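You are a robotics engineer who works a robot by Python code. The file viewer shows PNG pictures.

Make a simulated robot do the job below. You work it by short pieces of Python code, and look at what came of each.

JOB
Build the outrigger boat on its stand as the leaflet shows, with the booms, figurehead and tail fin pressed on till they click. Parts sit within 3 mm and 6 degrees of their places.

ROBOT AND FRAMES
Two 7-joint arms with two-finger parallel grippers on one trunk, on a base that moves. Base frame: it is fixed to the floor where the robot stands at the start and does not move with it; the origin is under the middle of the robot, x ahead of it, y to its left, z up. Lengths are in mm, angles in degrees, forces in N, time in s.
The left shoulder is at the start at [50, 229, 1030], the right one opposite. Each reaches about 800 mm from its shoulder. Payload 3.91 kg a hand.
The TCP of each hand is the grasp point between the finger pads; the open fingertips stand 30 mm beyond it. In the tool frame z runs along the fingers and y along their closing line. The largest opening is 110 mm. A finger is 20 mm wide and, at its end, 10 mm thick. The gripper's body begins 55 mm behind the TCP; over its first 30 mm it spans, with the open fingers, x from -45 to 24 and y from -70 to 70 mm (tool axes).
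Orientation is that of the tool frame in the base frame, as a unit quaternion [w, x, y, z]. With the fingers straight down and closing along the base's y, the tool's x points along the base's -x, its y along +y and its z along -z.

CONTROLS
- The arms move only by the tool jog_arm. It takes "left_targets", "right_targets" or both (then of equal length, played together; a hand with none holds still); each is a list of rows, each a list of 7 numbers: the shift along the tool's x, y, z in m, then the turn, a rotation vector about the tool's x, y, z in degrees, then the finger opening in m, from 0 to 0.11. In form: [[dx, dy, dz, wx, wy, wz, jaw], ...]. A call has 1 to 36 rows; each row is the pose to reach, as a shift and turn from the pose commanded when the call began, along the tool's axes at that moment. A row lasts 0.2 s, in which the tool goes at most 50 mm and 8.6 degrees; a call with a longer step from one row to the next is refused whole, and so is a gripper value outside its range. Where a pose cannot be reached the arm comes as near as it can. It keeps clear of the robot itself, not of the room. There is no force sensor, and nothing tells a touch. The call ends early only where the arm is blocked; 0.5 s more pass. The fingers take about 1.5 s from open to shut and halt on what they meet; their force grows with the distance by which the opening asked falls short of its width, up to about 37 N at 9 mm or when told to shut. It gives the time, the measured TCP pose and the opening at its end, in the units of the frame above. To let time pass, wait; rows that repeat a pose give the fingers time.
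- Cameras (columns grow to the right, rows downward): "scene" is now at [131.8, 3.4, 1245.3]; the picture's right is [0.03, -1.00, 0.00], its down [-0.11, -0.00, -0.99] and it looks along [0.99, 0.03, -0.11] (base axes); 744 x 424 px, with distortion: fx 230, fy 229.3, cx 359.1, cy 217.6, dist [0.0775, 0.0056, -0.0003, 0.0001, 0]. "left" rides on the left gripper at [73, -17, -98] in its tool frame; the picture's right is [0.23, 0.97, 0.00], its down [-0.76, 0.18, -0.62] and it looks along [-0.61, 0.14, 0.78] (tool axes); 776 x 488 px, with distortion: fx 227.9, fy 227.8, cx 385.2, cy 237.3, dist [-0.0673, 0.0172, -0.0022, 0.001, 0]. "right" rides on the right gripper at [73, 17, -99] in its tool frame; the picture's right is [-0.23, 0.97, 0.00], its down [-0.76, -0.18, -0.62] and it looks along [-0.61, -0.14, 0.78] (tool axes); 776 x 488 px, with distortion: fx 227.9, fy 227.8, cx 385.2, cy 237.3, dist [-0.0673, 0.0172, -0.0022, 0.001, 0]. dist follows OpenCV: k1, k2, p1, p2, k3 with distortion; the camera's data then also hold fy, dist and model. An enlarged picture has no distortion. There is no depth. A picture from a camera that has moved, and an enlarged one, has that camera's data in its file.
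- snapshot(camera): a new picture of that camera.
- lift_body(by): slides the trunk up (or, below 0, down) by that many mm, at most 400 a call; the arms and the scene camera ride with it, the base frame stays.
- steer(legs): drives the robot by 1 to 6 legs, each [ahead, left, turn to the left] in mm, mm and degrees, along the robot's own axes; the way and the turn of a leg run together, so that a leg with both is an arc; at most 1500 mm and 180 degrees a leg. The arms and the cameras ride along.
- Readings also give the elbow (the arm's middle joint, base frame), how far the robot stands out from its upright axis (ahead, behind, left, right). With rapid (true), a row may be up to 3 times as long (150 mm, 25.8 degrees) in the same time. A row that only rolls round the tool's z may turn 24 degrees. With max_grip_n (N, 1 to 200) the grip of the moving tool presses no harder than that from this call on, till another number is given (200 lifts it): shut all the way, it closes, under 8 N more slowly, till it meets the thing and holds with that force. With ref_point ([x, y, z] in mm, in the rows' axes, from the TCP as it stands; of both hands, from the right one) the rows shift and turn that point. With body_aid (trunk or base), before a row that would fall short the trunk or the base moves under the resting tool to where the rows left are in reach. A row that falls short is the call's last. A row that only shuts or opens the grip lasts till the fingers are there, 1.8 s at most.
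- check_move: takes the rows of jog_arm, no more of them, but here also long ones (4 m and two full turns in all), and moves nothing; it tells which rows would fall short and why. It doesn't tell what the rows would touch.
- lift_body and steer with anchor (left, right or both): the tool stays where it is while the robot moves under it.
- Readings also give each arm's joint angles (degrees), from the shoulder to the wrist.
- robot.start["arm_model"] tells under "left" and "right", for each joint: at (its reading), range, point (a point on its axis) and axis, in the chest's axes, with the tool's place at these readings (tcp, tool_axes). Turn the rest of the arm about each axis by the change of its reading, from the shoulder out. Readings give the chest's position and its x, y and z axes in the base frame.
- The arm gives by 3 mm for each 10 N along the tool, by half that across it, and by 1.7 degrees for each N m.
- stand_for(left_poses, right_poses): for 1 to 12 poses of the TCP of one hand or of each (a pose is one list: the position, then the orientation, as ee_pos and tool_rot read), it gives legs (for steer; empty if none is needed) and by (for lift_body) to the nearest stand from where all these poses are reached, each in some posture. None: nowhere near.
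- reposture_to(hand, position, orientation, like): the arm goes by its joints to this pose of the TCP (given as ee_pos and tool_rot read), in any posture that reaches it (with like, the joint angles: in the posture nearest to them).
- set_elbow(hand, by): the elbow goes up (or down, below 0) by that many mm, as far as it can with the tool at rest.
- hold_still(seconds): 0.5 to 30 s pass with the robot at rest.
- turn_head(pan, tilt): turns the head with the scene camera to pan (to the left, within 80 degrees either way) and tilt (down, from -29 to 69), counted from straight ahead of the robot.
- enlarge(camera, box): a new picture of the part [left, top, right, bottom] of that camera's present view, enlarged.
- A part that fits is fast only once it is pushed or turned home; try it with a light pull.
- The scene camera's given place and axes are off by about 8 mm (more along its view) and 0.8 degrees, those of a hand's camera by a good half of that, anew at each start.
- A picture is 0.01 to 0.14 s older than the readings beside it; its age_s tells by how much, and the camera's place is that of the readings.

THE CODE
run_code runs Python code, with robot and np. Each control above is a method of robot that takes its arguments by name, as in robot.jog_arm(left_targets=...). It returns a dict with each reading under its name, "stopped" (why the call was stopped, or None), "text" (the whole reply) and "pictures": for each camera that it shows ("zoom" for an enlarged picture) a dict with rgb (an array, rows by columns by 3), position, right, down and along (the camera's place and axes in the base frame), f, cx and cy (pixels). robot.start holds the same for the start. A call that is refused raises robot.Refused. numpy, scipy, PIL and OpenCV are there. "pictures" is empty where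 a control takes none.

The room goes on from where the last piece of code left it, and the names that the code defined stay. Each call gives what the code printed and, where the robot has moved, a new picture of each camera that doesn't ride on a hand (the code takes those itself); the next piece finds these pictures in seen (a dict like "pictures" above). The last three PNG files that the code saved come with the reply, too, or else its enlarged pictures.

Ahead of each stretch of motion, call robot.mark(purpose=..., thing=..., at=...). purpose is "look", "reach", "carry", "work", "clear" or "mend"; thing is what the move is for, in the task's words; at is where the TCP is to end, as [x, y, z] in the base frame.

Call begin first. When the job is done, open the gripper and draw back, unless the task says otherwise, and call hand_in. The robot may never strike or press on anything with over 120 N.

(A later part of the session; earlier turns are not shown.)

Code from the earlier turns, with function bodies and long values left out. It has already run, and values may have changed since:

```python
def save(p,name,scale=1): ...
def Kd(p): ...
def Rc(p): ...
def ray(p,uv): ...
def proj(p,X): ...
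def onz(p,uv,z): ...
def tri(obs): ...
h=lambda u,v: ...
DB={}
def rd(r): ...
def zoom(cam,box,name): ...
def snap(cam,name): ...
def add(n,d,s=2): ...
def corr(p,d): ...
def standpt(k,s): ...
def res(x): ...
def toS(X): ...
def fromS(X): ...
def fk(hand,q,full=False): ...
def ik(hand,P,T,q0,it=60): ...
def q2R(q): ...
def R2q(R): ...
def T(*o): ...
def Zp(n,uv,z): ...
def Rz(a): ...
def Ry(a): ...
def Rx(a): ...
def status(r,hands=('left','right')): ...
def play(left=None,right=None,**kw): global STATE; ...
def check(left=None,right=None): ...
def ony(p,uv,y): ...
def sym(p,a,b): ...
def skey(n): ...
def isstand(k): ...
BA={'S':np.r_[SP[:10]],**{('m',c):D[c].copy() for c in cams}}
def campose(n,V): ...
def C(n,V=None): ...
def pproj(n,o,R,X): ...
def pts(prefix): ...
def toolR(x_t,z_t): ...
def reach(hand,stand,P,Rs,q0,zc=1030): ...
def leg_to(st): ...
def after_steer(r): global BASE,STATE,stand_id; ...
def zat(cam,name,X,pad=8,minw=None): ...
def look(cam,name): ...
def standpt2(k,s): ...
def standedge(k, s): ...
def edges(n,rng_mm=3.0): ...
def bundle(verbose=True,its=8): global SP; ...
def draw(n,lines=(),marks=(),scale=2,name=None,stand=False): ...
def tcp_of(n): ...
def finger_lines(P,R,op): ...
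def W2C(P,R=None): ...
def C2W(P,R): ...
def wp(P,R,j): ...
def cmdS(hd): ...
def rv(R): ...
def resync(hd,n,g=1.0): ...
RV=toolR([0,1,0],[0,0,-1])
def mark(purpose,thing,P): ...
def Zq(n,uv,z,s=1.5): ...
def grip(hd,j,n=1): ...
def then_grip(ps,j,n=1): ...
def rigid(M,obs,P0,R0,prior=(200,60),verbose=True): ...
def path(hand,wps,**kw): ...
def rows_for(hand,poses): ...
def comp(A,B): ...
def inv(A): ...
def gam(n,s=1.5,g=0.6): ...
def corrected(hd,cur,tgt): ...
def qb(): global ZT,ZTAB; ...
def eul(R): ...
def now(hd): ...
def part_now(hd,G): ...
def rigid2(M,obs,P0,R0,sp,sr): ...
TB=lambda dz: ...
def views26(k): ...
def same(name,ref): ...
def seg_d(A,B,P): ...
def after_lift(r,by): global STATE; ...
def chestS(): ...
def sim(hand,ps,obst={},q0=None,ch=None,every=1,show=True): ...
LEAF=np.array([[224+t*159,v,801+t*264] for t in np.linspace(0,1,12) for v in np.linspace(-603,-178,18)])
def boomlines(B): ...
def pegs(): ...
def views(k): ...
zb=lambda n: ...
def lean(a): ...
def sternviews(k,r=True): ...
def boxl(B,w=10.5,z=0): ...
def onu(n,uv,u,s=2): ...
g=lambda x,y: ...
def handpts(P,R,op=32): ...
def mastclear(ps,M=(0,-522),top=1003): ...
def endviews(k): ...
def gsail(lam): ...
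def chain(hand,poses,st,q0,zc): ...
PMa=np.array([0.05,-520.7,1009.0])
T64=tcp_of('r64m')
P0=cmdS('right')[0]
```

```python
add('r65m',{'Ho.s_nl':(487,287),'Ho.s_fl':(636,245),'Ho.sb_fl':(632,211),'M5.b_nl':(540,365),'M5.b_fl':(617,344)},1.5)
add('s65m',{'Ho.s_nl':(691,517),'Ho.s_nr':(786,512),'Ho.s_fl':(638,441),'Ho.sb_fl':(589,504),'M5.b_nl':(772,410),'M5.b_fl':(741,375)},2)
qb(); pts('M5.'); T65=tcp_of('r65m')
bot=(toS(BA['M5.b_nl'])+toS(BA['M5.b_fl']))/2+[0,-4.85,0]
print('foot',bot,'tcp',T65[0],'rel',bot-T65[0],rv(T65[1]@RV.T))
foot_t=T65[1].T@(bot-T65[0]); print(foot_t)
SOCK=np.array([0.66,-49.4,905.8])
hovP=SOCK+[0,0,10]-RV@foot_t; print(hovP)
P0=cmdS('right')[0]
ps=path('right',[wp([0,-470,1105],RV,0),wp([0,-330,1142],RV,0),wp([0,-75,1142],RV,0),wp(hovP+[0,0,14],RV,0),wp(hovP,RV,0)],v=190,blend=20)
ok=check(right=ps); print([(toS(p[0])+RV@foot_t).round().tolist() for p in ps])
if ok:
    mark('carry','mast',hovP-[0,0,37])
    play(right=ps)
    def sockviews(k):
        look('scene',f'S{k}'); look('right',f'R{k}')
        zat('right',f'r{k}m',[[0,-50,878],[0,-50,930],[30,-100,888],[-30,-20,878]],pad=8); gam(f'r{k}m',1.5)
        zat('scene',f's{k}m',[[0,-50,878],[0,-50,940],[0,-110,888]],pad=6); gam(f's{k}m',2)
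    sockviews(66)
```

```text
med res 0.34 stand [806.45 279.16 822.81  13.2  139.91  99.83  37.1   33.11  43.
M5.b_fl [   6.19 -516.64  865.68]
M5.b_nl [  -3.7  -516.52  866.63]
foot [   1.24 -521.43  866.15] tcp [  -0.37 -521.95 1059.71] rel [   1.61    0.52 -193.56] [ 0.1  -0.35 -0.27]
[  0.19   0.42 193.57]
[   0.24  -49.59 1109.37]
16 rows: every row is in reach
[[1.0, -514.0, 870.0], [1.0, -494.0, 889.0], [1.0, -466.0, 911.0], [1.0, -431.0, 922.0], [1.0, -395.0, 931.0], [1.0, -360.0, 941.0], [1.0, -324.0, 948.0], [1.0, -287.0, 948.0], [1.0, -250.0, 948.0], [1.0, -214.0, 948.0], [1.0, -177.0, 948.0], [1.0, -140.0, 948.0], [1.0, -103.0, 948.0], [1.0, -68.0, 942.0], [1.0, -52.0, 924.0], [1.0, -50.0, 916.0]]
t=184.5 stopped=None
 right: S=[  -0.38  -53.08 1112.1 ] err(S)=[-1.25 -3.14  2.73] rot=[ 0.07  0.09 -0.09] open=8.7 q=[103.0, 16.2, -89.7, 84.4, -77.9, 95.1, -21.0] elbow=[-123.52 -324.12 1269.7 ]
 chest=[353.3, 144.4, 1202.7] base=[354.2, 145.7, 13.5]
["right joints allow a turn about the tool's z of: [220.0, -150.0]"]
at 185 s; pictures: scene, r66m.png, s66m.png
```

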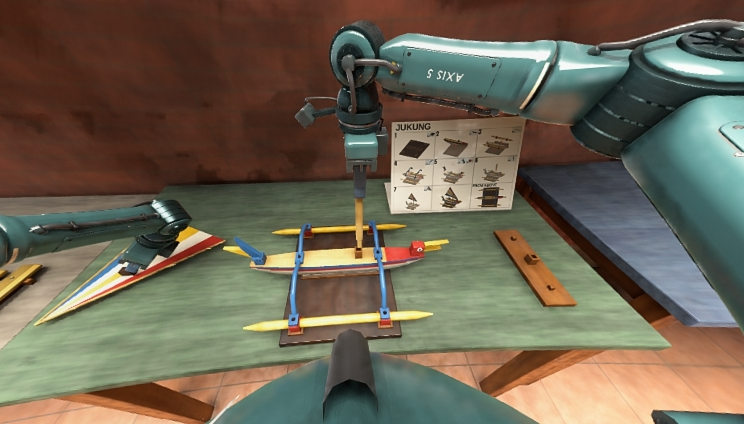

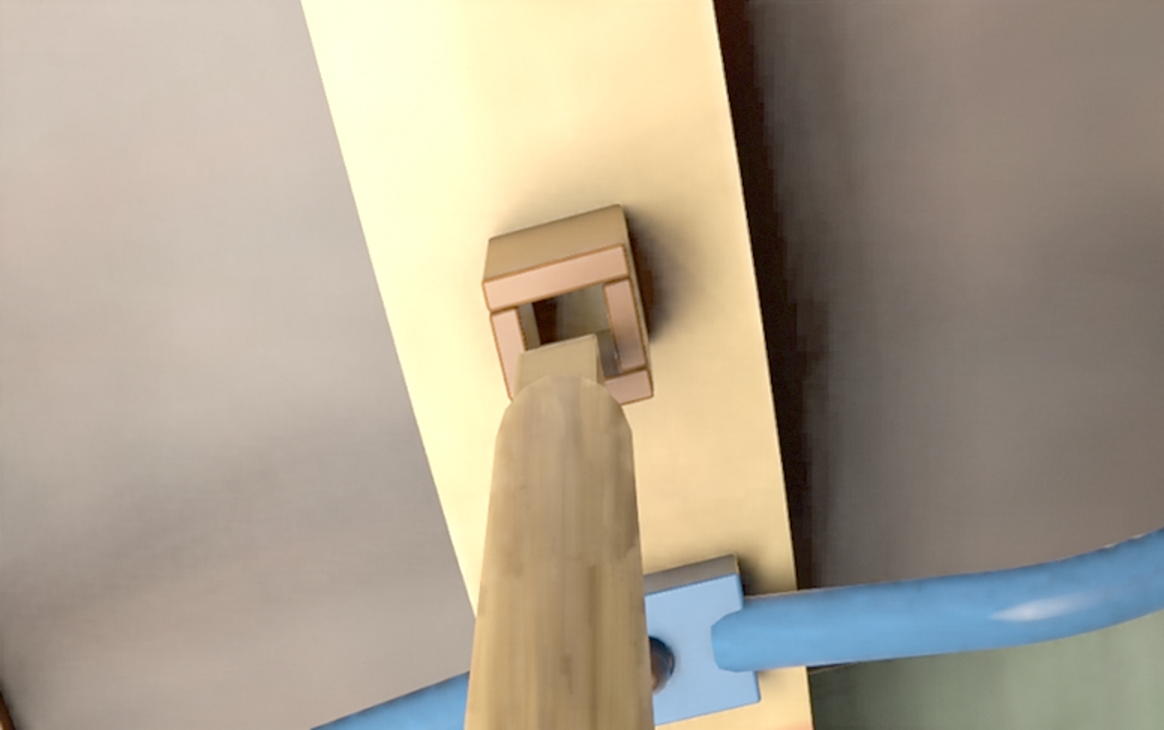

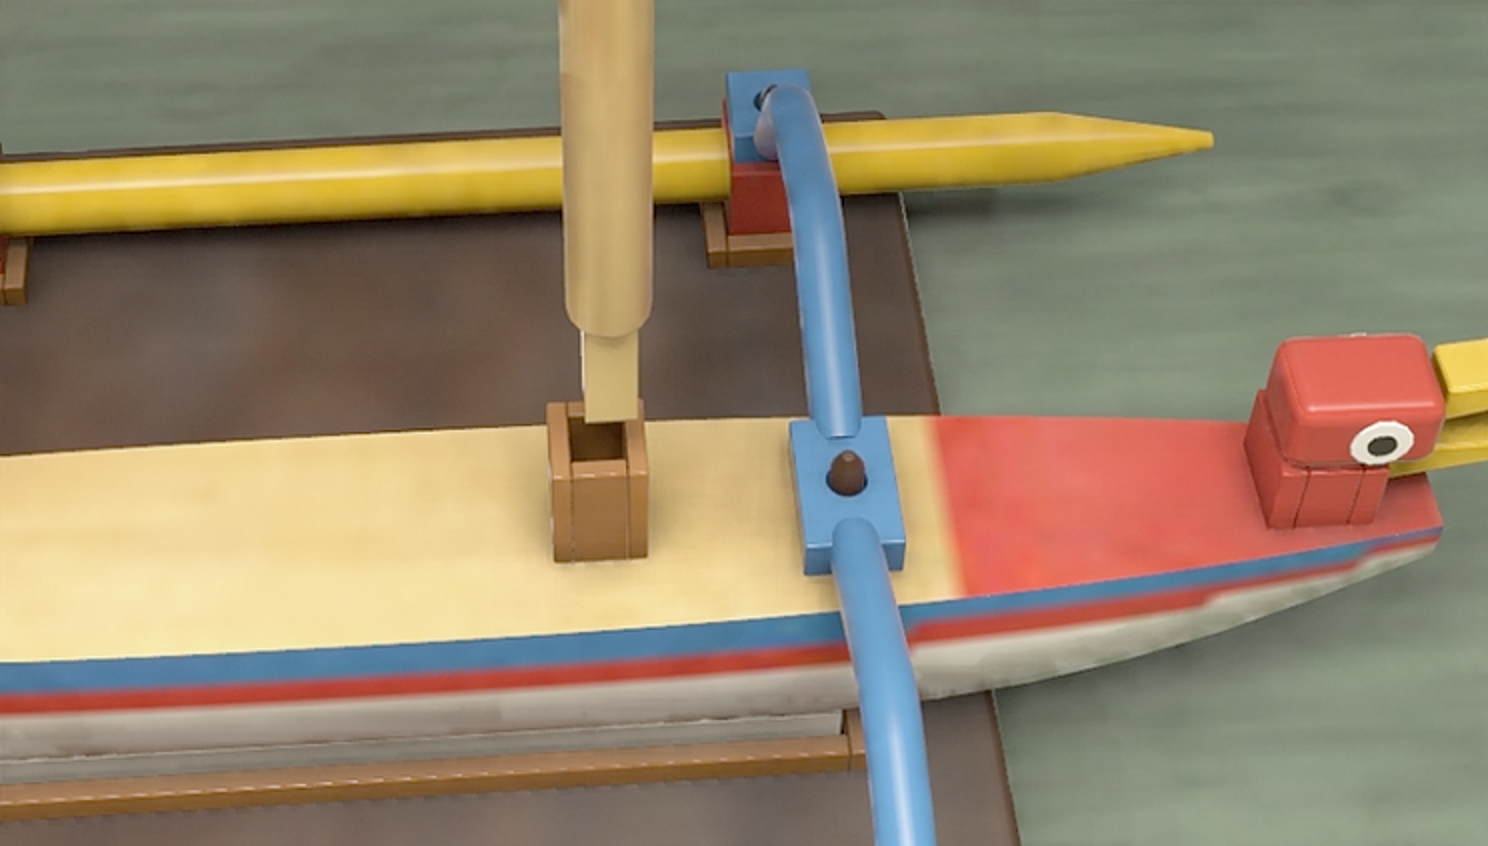

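```python
add('r66m',{'H4.so_nl':(482,282),'H4.so_fl':(623,243),'H4.so_fr':(653,397),'H4.sb_nl':(488,239)},1.5)
add('s66m',{'H4.so_nl':(550,478),'H4.so_nr':(648,474),'H4.so_fl':(546,404),'H4.sb_nl':(554,561),'H4.pegF':(848,455),'FR.nl':(707,252),'FL.nr':(26,288)},2)
qb()
FOOT={'nl':(-4.9,4.9,0),'fl':(4.9,4.9,0),'nr':(-4.9,-4.9,0),'fr':(4.9,-4.9,0)}
M66=rigid2(FOOT,[('r66m',1.5,{'nl':(521,353),'fl':(595,333)}),('s66m',2,{'nl':(586,422),'nr':(638,419)})],SOCK+[0,0,10],np.eye(3),[10,10,10],[0.2,0.2,1])
SOCK=np.mean([toS(BA['H4.so_'+k]) for k in('nl','nr','fl','fr')],axis=0); print(SOCK, M66[0]-SOCK)
T66=tcp_of('r66m'); print(T66[0],T66[0]+T66[1]@foot_t,cmdS('right')[0])
```

```text
med res 0.34 stand [806.38 279.15 822.83  13.2  139.9   99.82  37.1   33.11  43.
P [ -0.07 -51.73 917.91] yaw,pitch(u),roll(v) [ 0.49 -0.    0.  ] sd [0.11 0.1  0.31 0.2  0.2  0.69] med 0.85 []
[  0.61 -49.34 905.86] [-0.68 -2.39 12.05]
[  -0.47  -52.16 1111.26] [ -0.18 -51.85 917.69] [   0.34  -49.64 1109.37]
at 185 s; pictures: none, as the robot has not moved
```

```python
Pc,Rn=cmdS('right'); Pn=Pc+[0.6,2.0,-7.8]
play(right=path('right',[wp(Pn,Rn,0)],v=25))
sockviews(67)
```

```text
t=185.5 stopped=None
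 right: S=[   1.1   -50.13 1103.8 ] err(S)=[-0.44 -2.18  2.23] rot=[ 0.    0.   -0.09] open=8.7 q=[102.1, 15.7, -90.2, 84.2, -78.6, 94.3, -20.8] elbow=[-123.59 -320.29 1267.6 ]
 chest=[353.3, 144.4, 1202.7] base=[354.2, 145.7, 13.5]
["right joints allow a turn about the tool's z of: [220.0, -150.0]"]
at 186 s; pictures: scene, r67m.png, s67m.png
```

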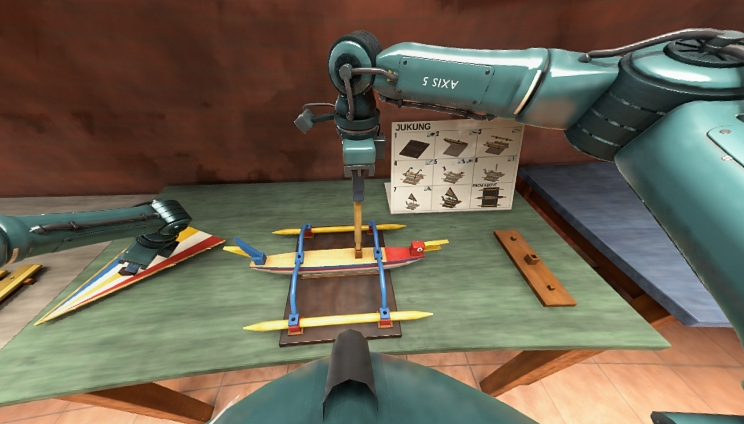

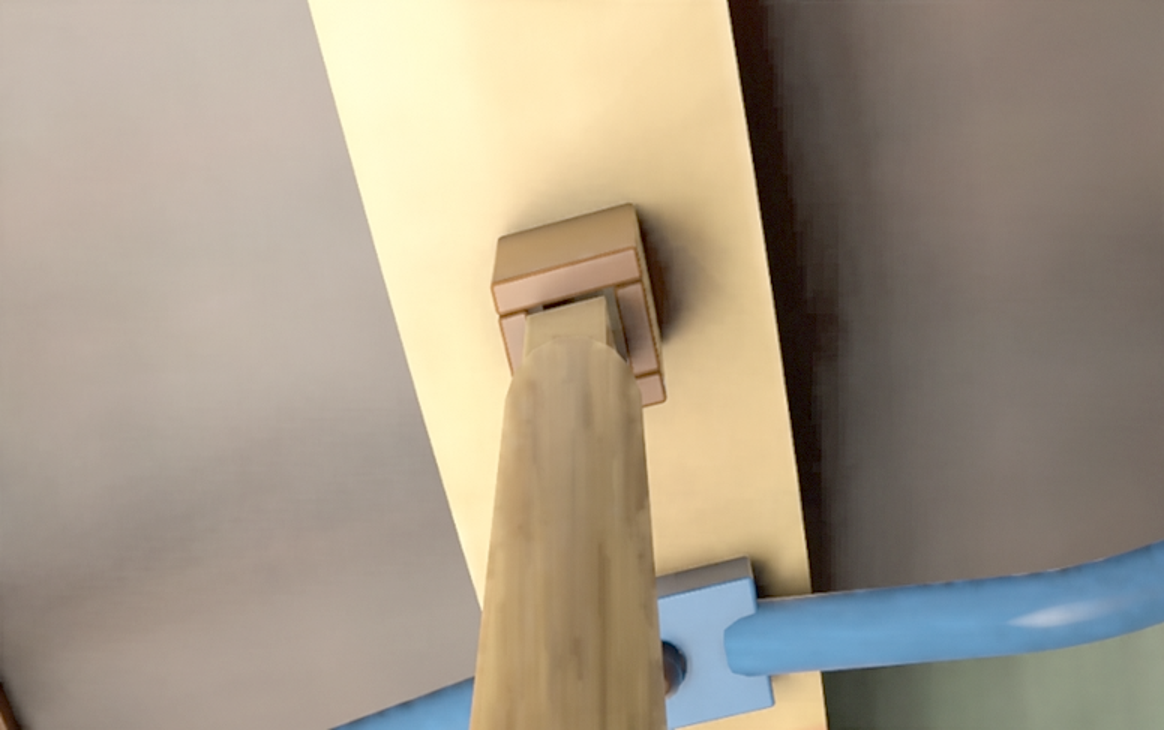

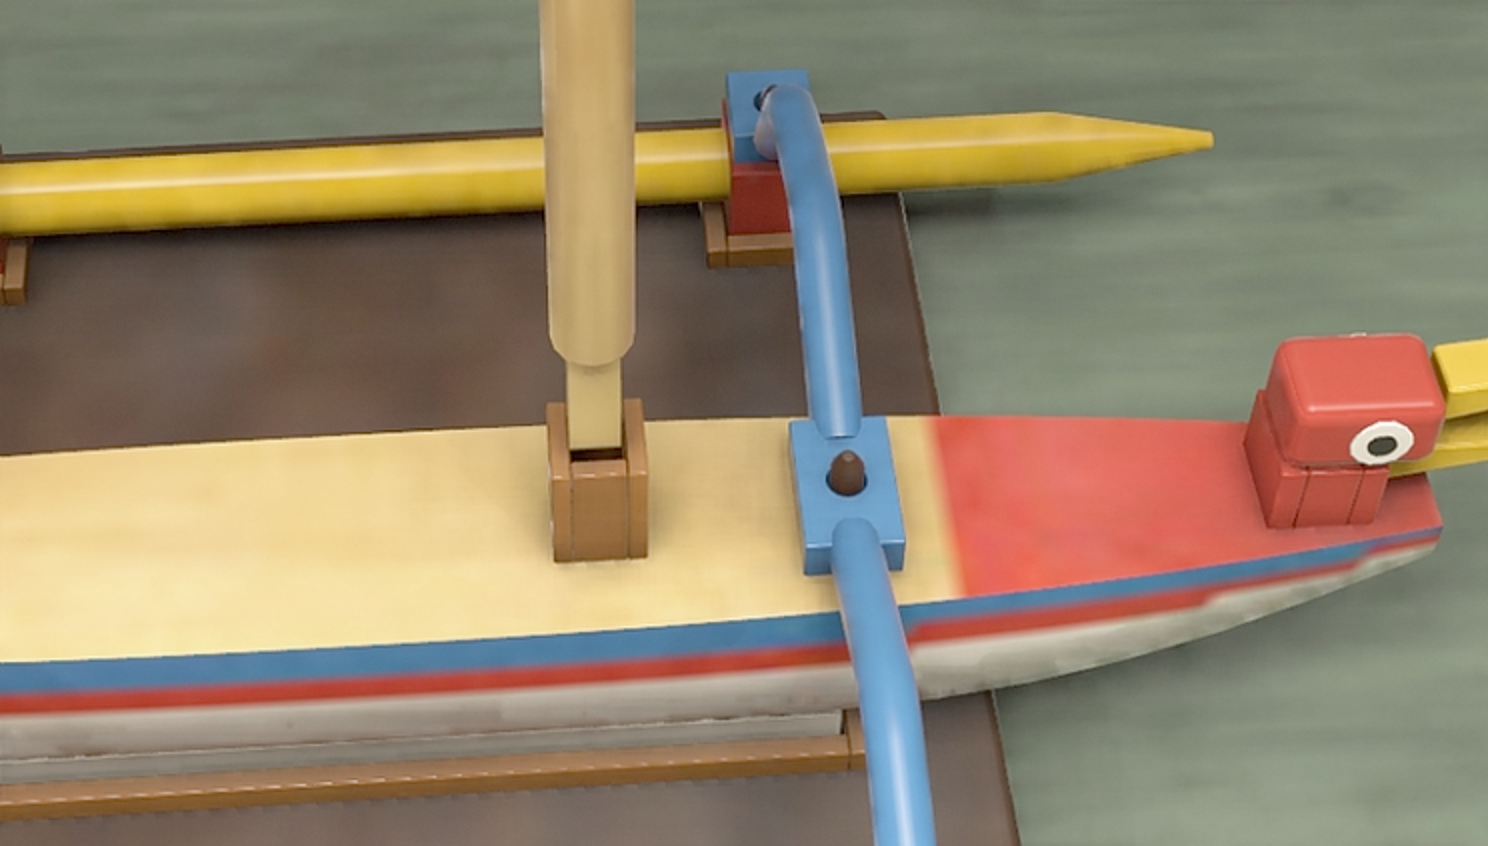

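```python
add('r67m',{'H4.so_nl':(490,287),'H4.so_fl':(633,247),'H4.so_fr':(666,401),'H4.sb_nl':(497,238)},1.5); qb()
M67=rigid2(FOOT,[('r67m',1.5,{'nl':(527,316),'fl':(604,296)}),('s66m',2,{'nl':(570,450),'nr':(622,447)})],SOCK+[0,0,3],np.eye(3),[10,10,10],[0.2,0.2,1])
SOCK=np.mean([toS(BA['H4.so_'+k]) for k in('nl','nr','fl','fr')],axis=0); print(SOCK, M67[0]-SOCK)
```

```text
med res 0.34 stand [806.35 279.14 822.84  13.2  139.9   99.81  37.1   33.11  43.
P [  0.25 -48.78 909.25] yaw,pitch(u),roll(v) [ 0.15 -0.    0.  ] sd [0.1  0.1  0.3  0.2  0.2  0.66] med 0.33 []
[  0.6  -49.36 905.89] [-0.34  0.57  3.36]
at 186 s; pictures: none, as the robot has not moved
```

```python
Pc,Rn=cmdS('right'); Pn=Pc+[0.25,-0.4,-11]
play(right=path('right',[wp(Pc+[0.25,-0.4,-1.5],Rn,0),wp(Pn,Rn,0)],v=18))
sockviews(68)
```

```text
t=187.2 stopped=None
 right: S=[   2.04  -50.64 1091.5 ] err(S)=[ 0.21 -2.3   0.93] rot=[ 0.    0.   -0.09] open=8.7 q=[101.2, 15.8, -90.8, 84.6, -79.4, 93.3, -20.7] elbow=[-125.22 -321.64 1262.8 ]
 chest=[353.3, 144.3, 1202.5] base=[354.2, 145.7, 13.5]
["right joints allow a turn about the tool's z of: [220.0, -150.0]"]
at 187 s; pictures: scene, r68m.png, s68m.png
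```

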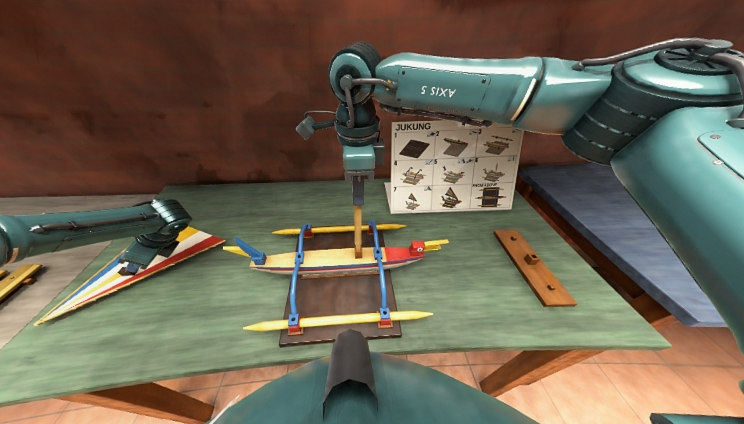

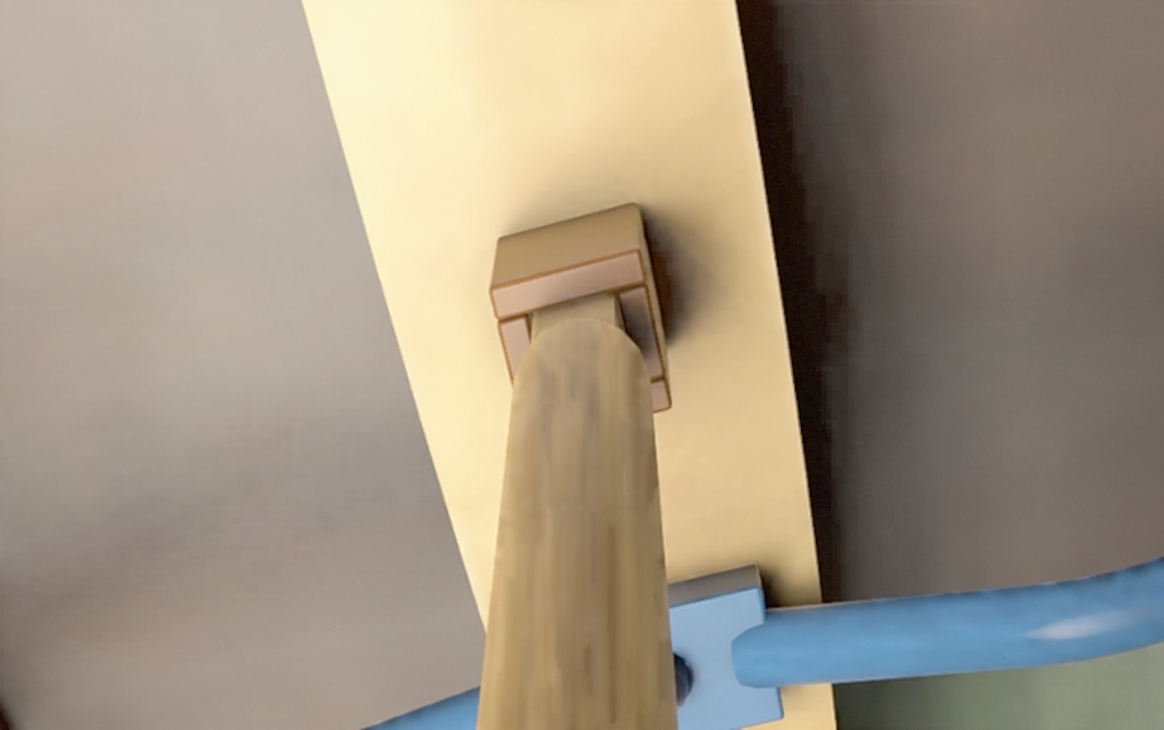

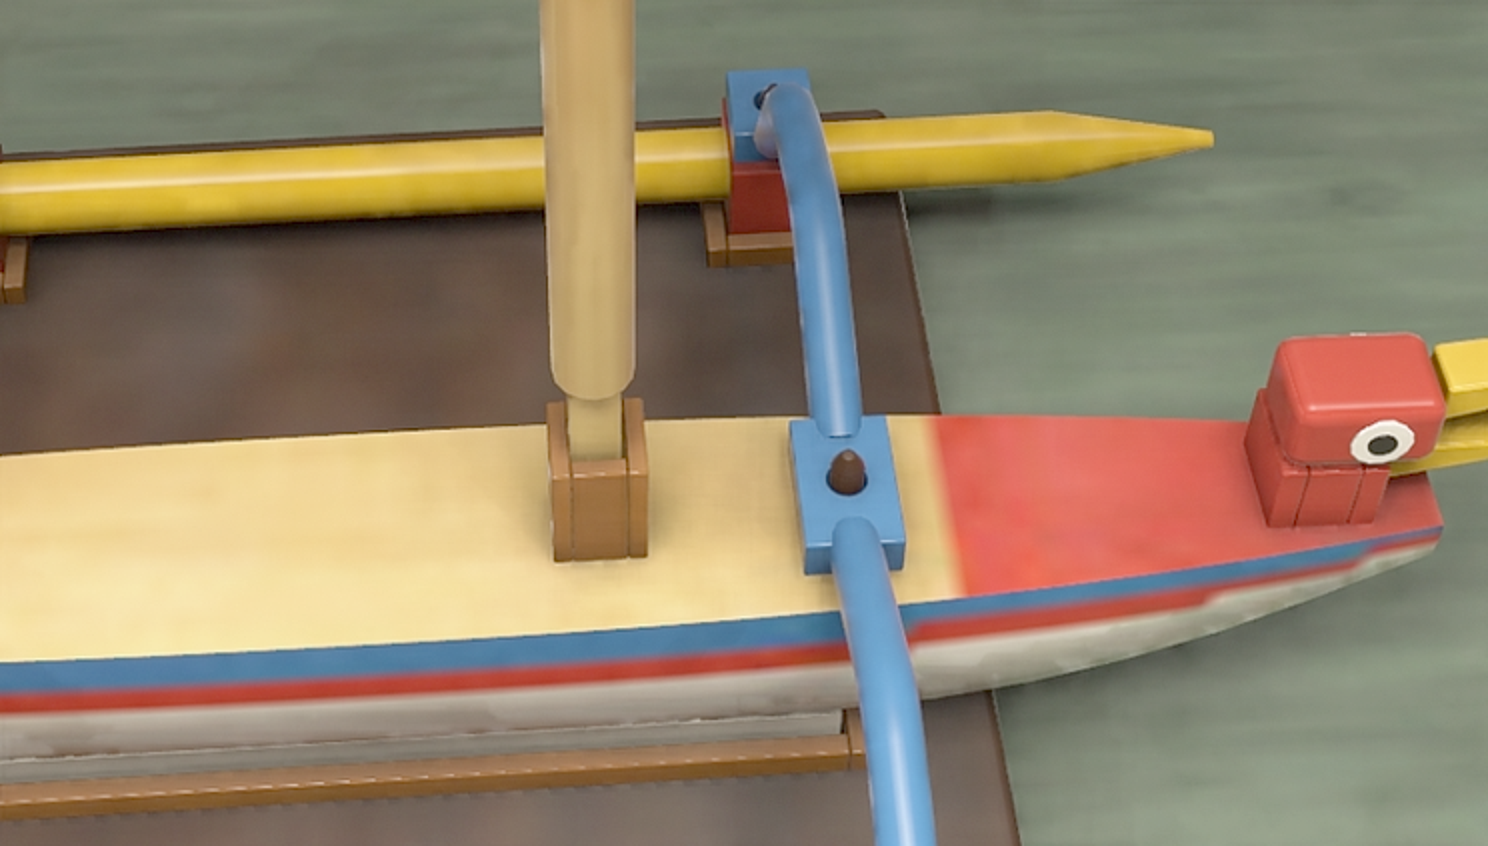

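```python
Pc,Rn=cmdS('right'); Pn=Pc+[0,-0.1,-21.5]
play(right=path('right',[wp(Pn,Rn,0)],v=28))
sockviews(69)
```

```text
t=188.5 stopped=None
 right: S=[   1.57  -50.43 1073.8 ] err(S)=[-0.25 -1.99  4.73] rot=[-0.16 -0.02 -0.25] open=8.7 q=[99.5, 15.9, -91.9, 85.4, -81.0, 91.6, -20.3] elbow=[-123.54 -320.6  1255.6 ]
 chest=[353.1, 144.3, 1202.8] base=[354.2, 145.7, 13.5]
["right joints allow a turn about the tool's z of: [220.0, -150.0]"]
at 189 s; pictures: scene, r69m.png, s69m.png
```

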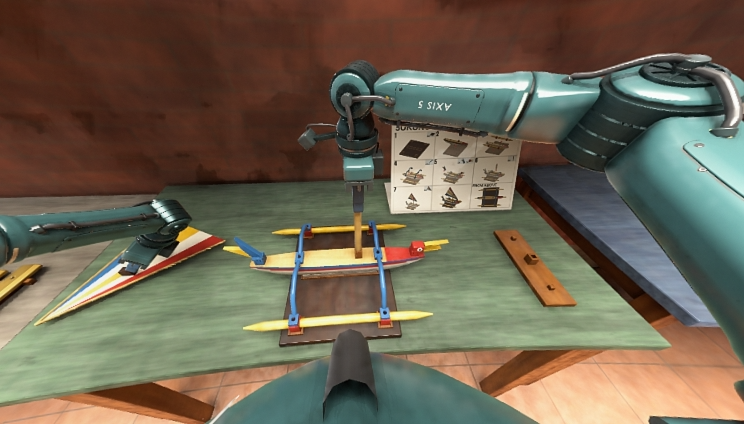

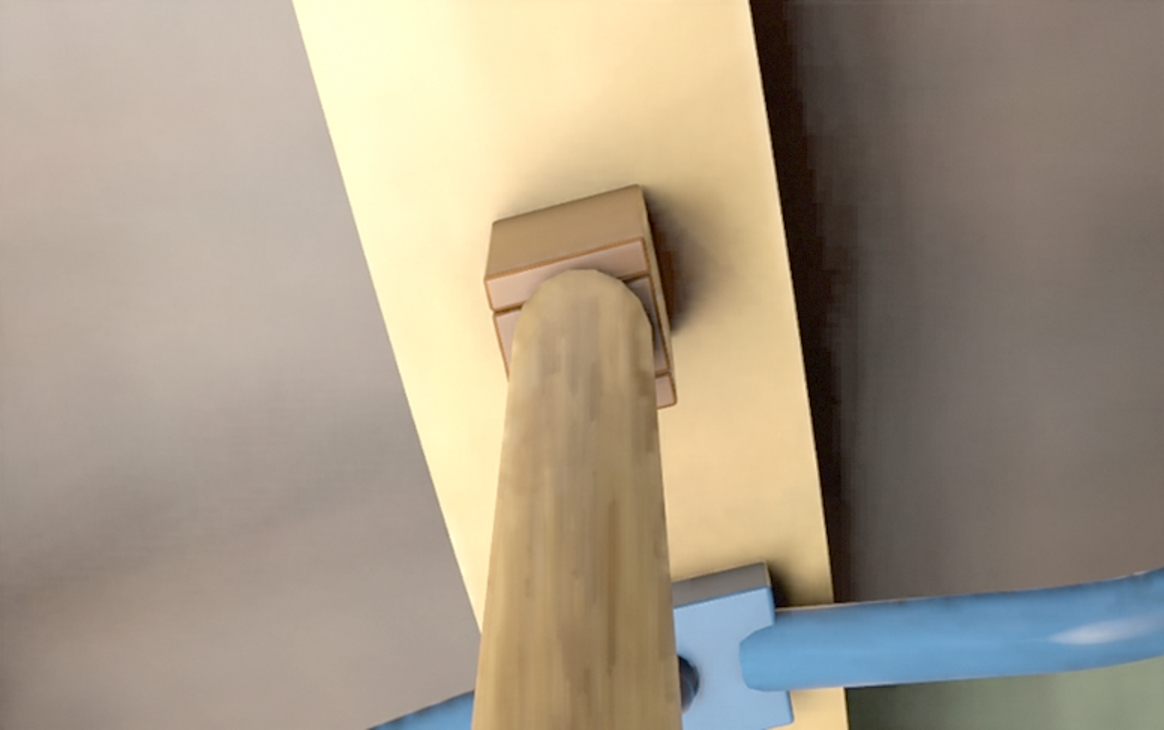

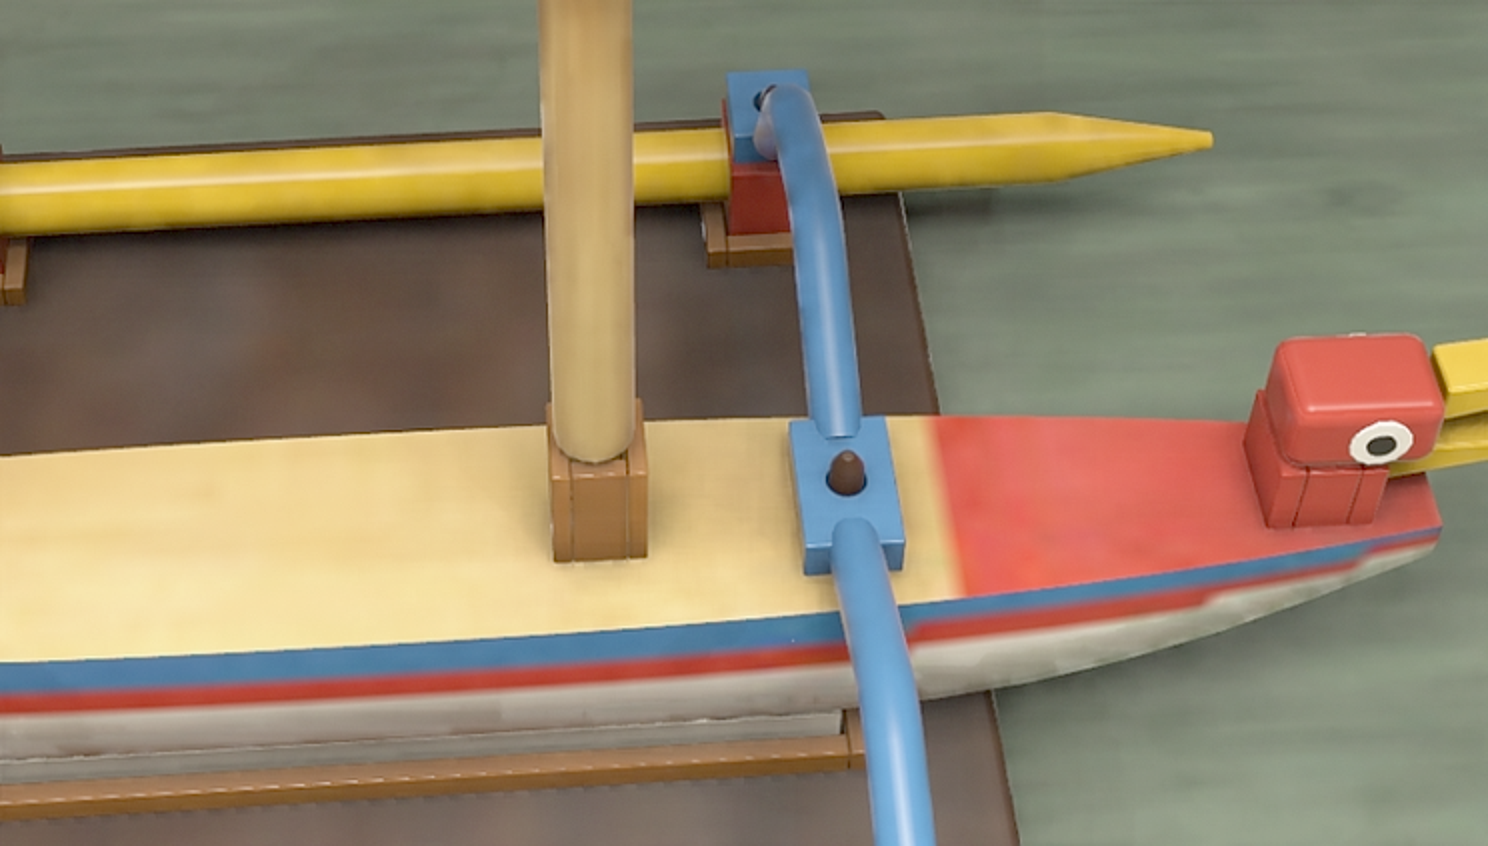

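```python
Pc,Rn=cmdS('right')
POBS=np.array([-25,-300,1060.])
mark('clear','mast',POBS)
play(right=[wp(Pc+[0,0,3],Rn,0),wp(Pc+[0,0,3],Rn,26)])
ps=path('right',[wp(Pc+[0,-1,50],Rn,26),wp([-10,-135,1122],lean(22),26),wp(POBS,lean(80),26)],v=190,w=38,blend=20)
ok=check(right=ps); o=sim('right',ps,{'leaf':LEAF}); print(mastclear(ps,(0.6,-49.4),1068))
if ok:
    play(right=ps)
    look('scene','S70'); look('right','R70'); look('left','L70')
    save(DB['R70'],'R70.png',2)
    zat('scene','s70m',[[0,-50,878],[0,-50,1070]],pad=6); gam('s70m',2)
    zat('right','r70m',[[0,-50,1040],[0,-50,1100]],pad=6); gam('r70m',1.5)
    zat('left','l70t',[[40,530,833],[40,556,816],[0,543,815],[80,543,815]],pad=20)
```

```text
t=189.2 stopped=None
 right: S=[   1.4   -50.29 1073.7 ] err(S)=[-0.42 -1.85  1.63] rot=[-0.16 -0.02 -0.25] open=25.7 q=[99.5, 15.9, -91.9, 85.5, -81.0, 91.6, -20.2] elbow=[-123.54 -320.6  1255.6 ]
 chest=[353.2, 144.4, 1202.7] base=[354.2, 145.7, 13.5]
["right joints allow a turn about the tool's z of: [220.0, -150.0]"]
14 rows: every row is in reach
end q [ 55.  70. -65.  86. -19.  74. -96.] elbow [-317. -542. 1140.] wrist [ -25. -487. 1093.] maxerr 0.1 0.0 {'leaf': (352, 'wrist', 13)}
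[ 19.  22.  27.  40.  60.  77.  93. 111. 130. 149. 169. 190. 206. 212.]
t=192.4 stopped=None
 right: S=[ -26.26 -301.31 1062.4 ] err(S)=[-1.68 -1.02  2.4 ] rot=[-0.15 -0.04 -0.26] open=25.7 q=[55.2, 70.6, -64.6, 86.8, -18.8, 74.0, -95.9] elbow=[-317.47 -544.32 1142.  ]
 chest=[353.3, 144.4, 1203.2] base=[354.2, 145.7, 13.5]
["right joints allow a turn about the tool's z of: [280.0, -80.0]"]
at 192 s; pictures: scene, R70.png, s70m.png, r70m.png
```

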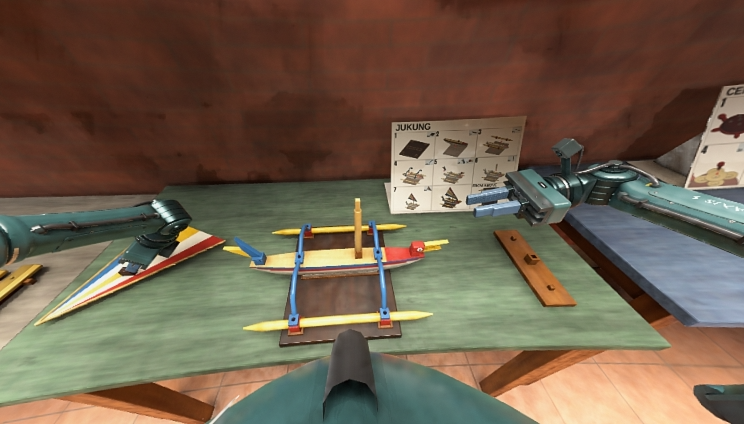

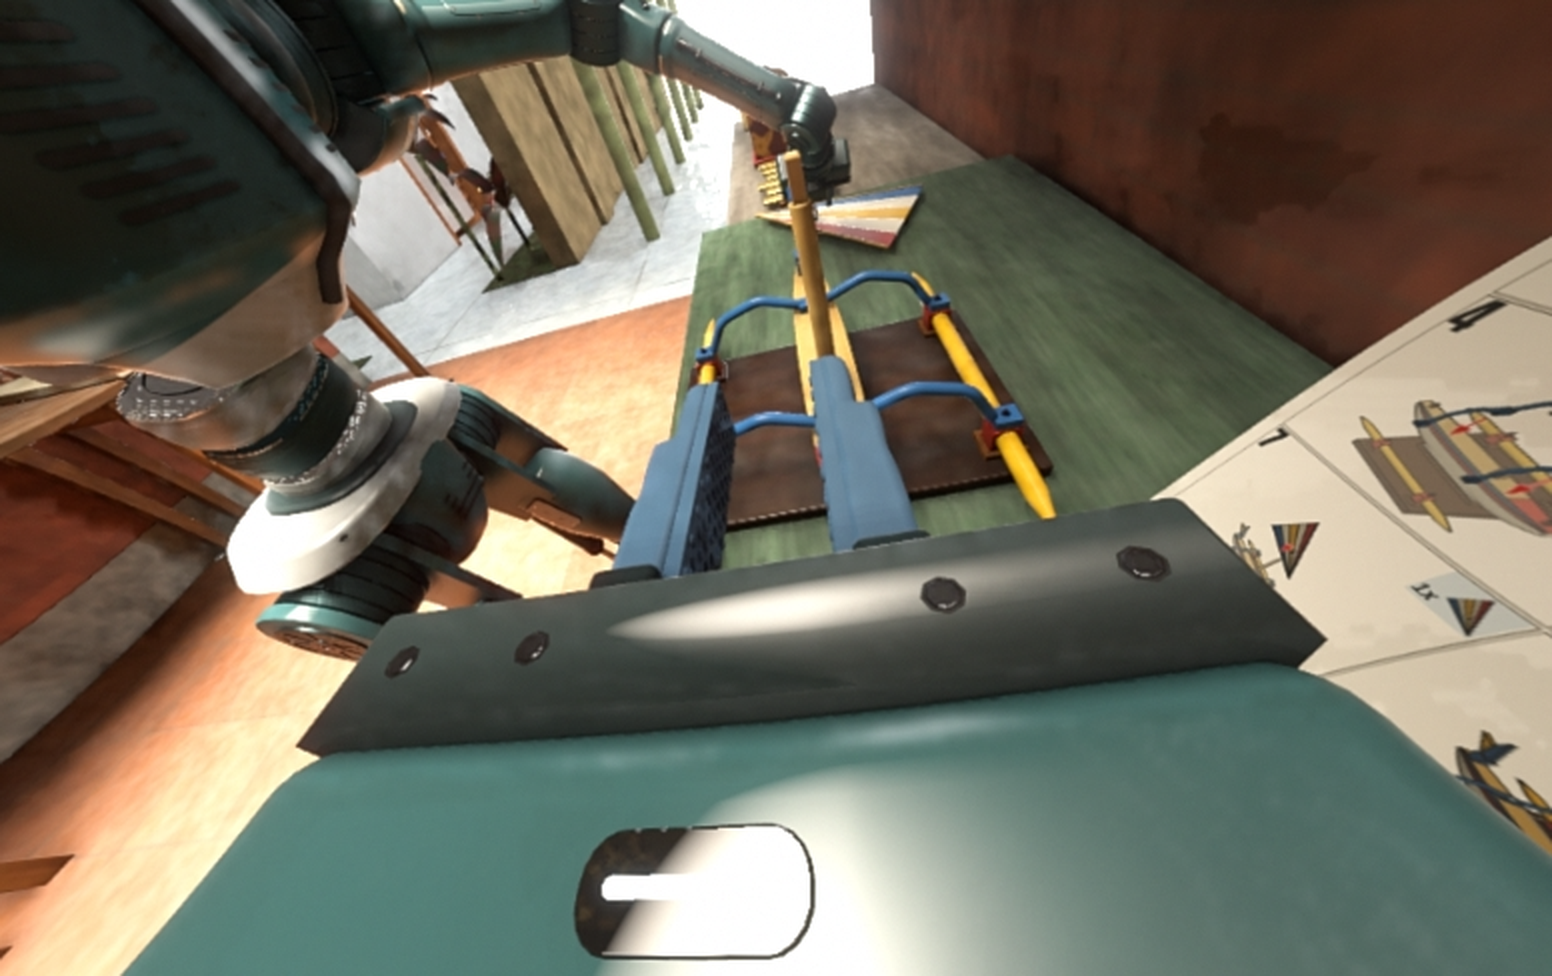

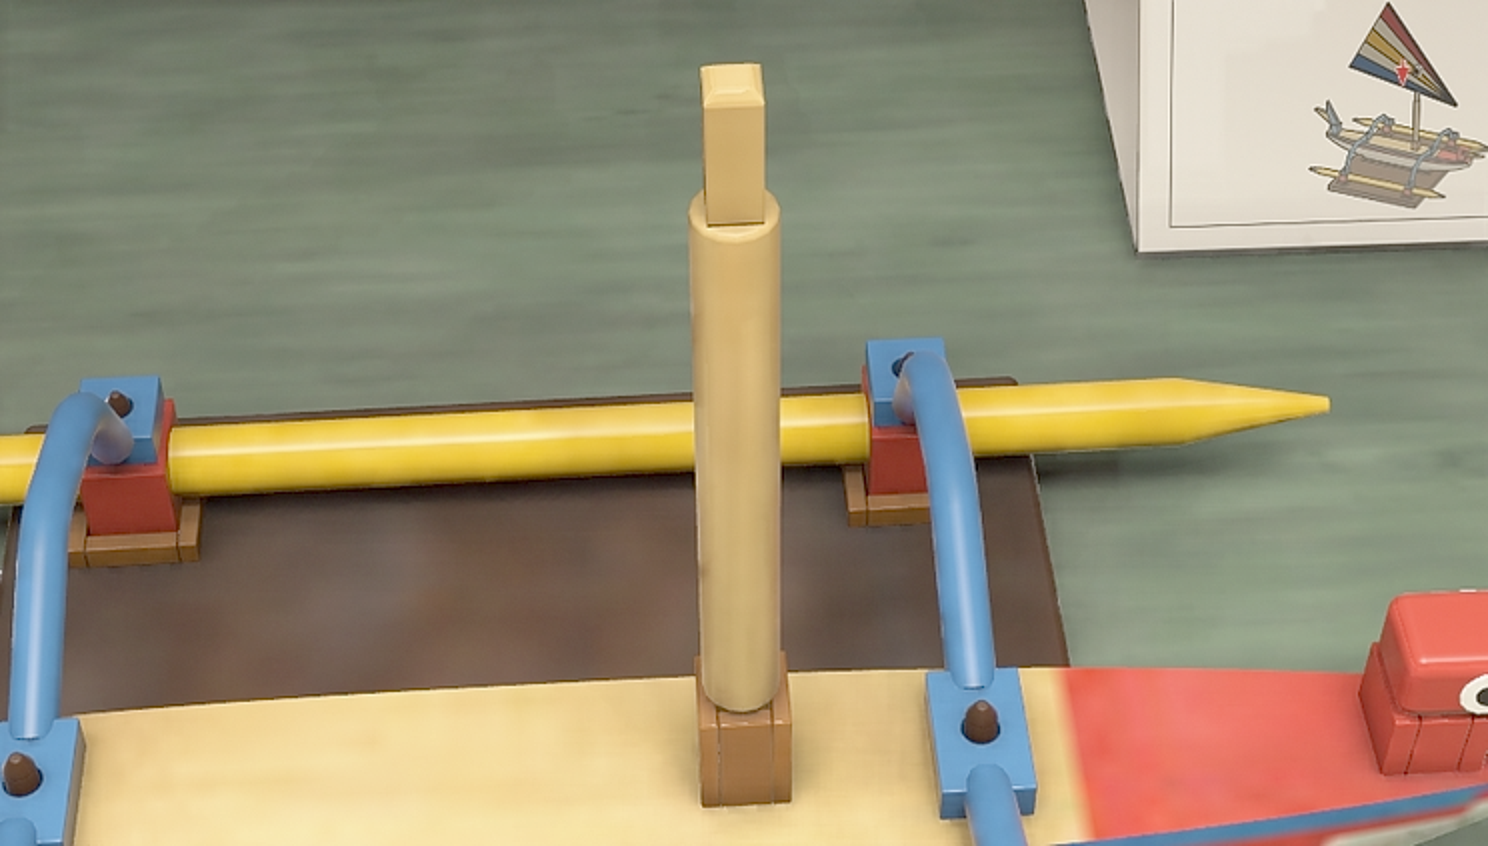

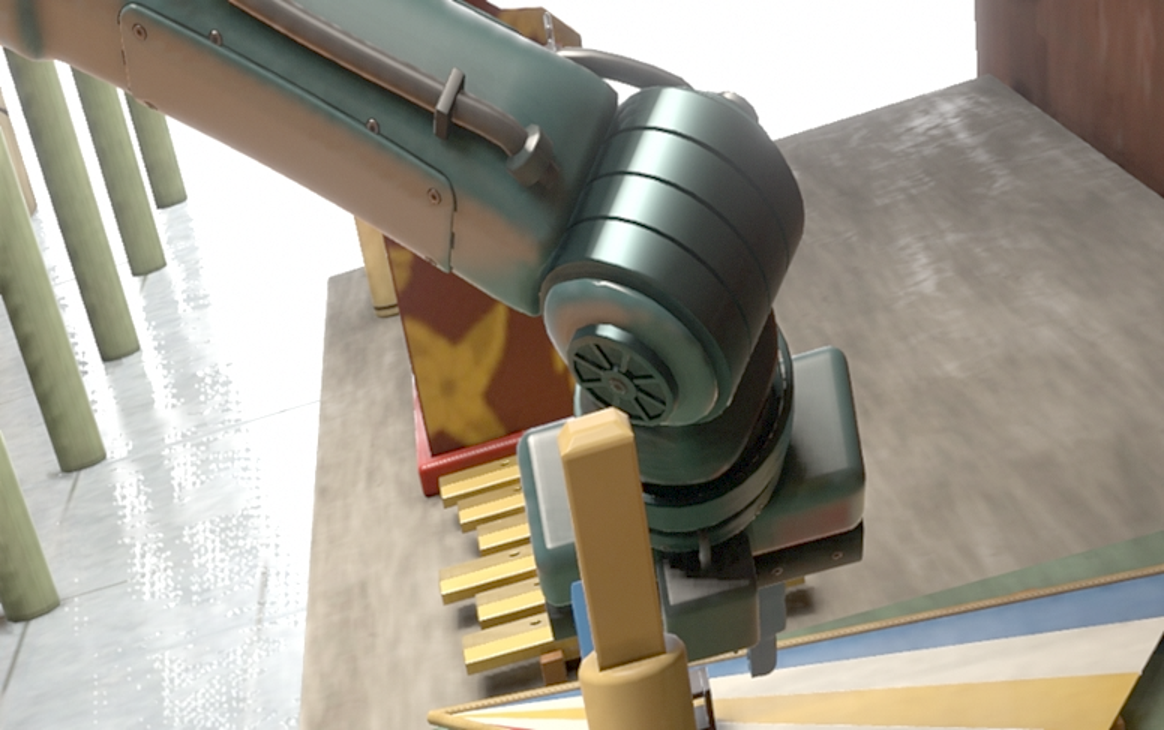

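```python
zat('right','r70a',[[-160,125,820],[160,125,820],[160,-125,820],[0,100,900]],pad=6); gam('r70a',2); gam('l70t',1.5)
zat('scene','s70t',[[40,543,830],[40,480,900],[40,570,815]],pad=6); gam('s70t',2)
```

```text
at 192 s; pictures: r70a.png, l70t.png, s70t.png
```

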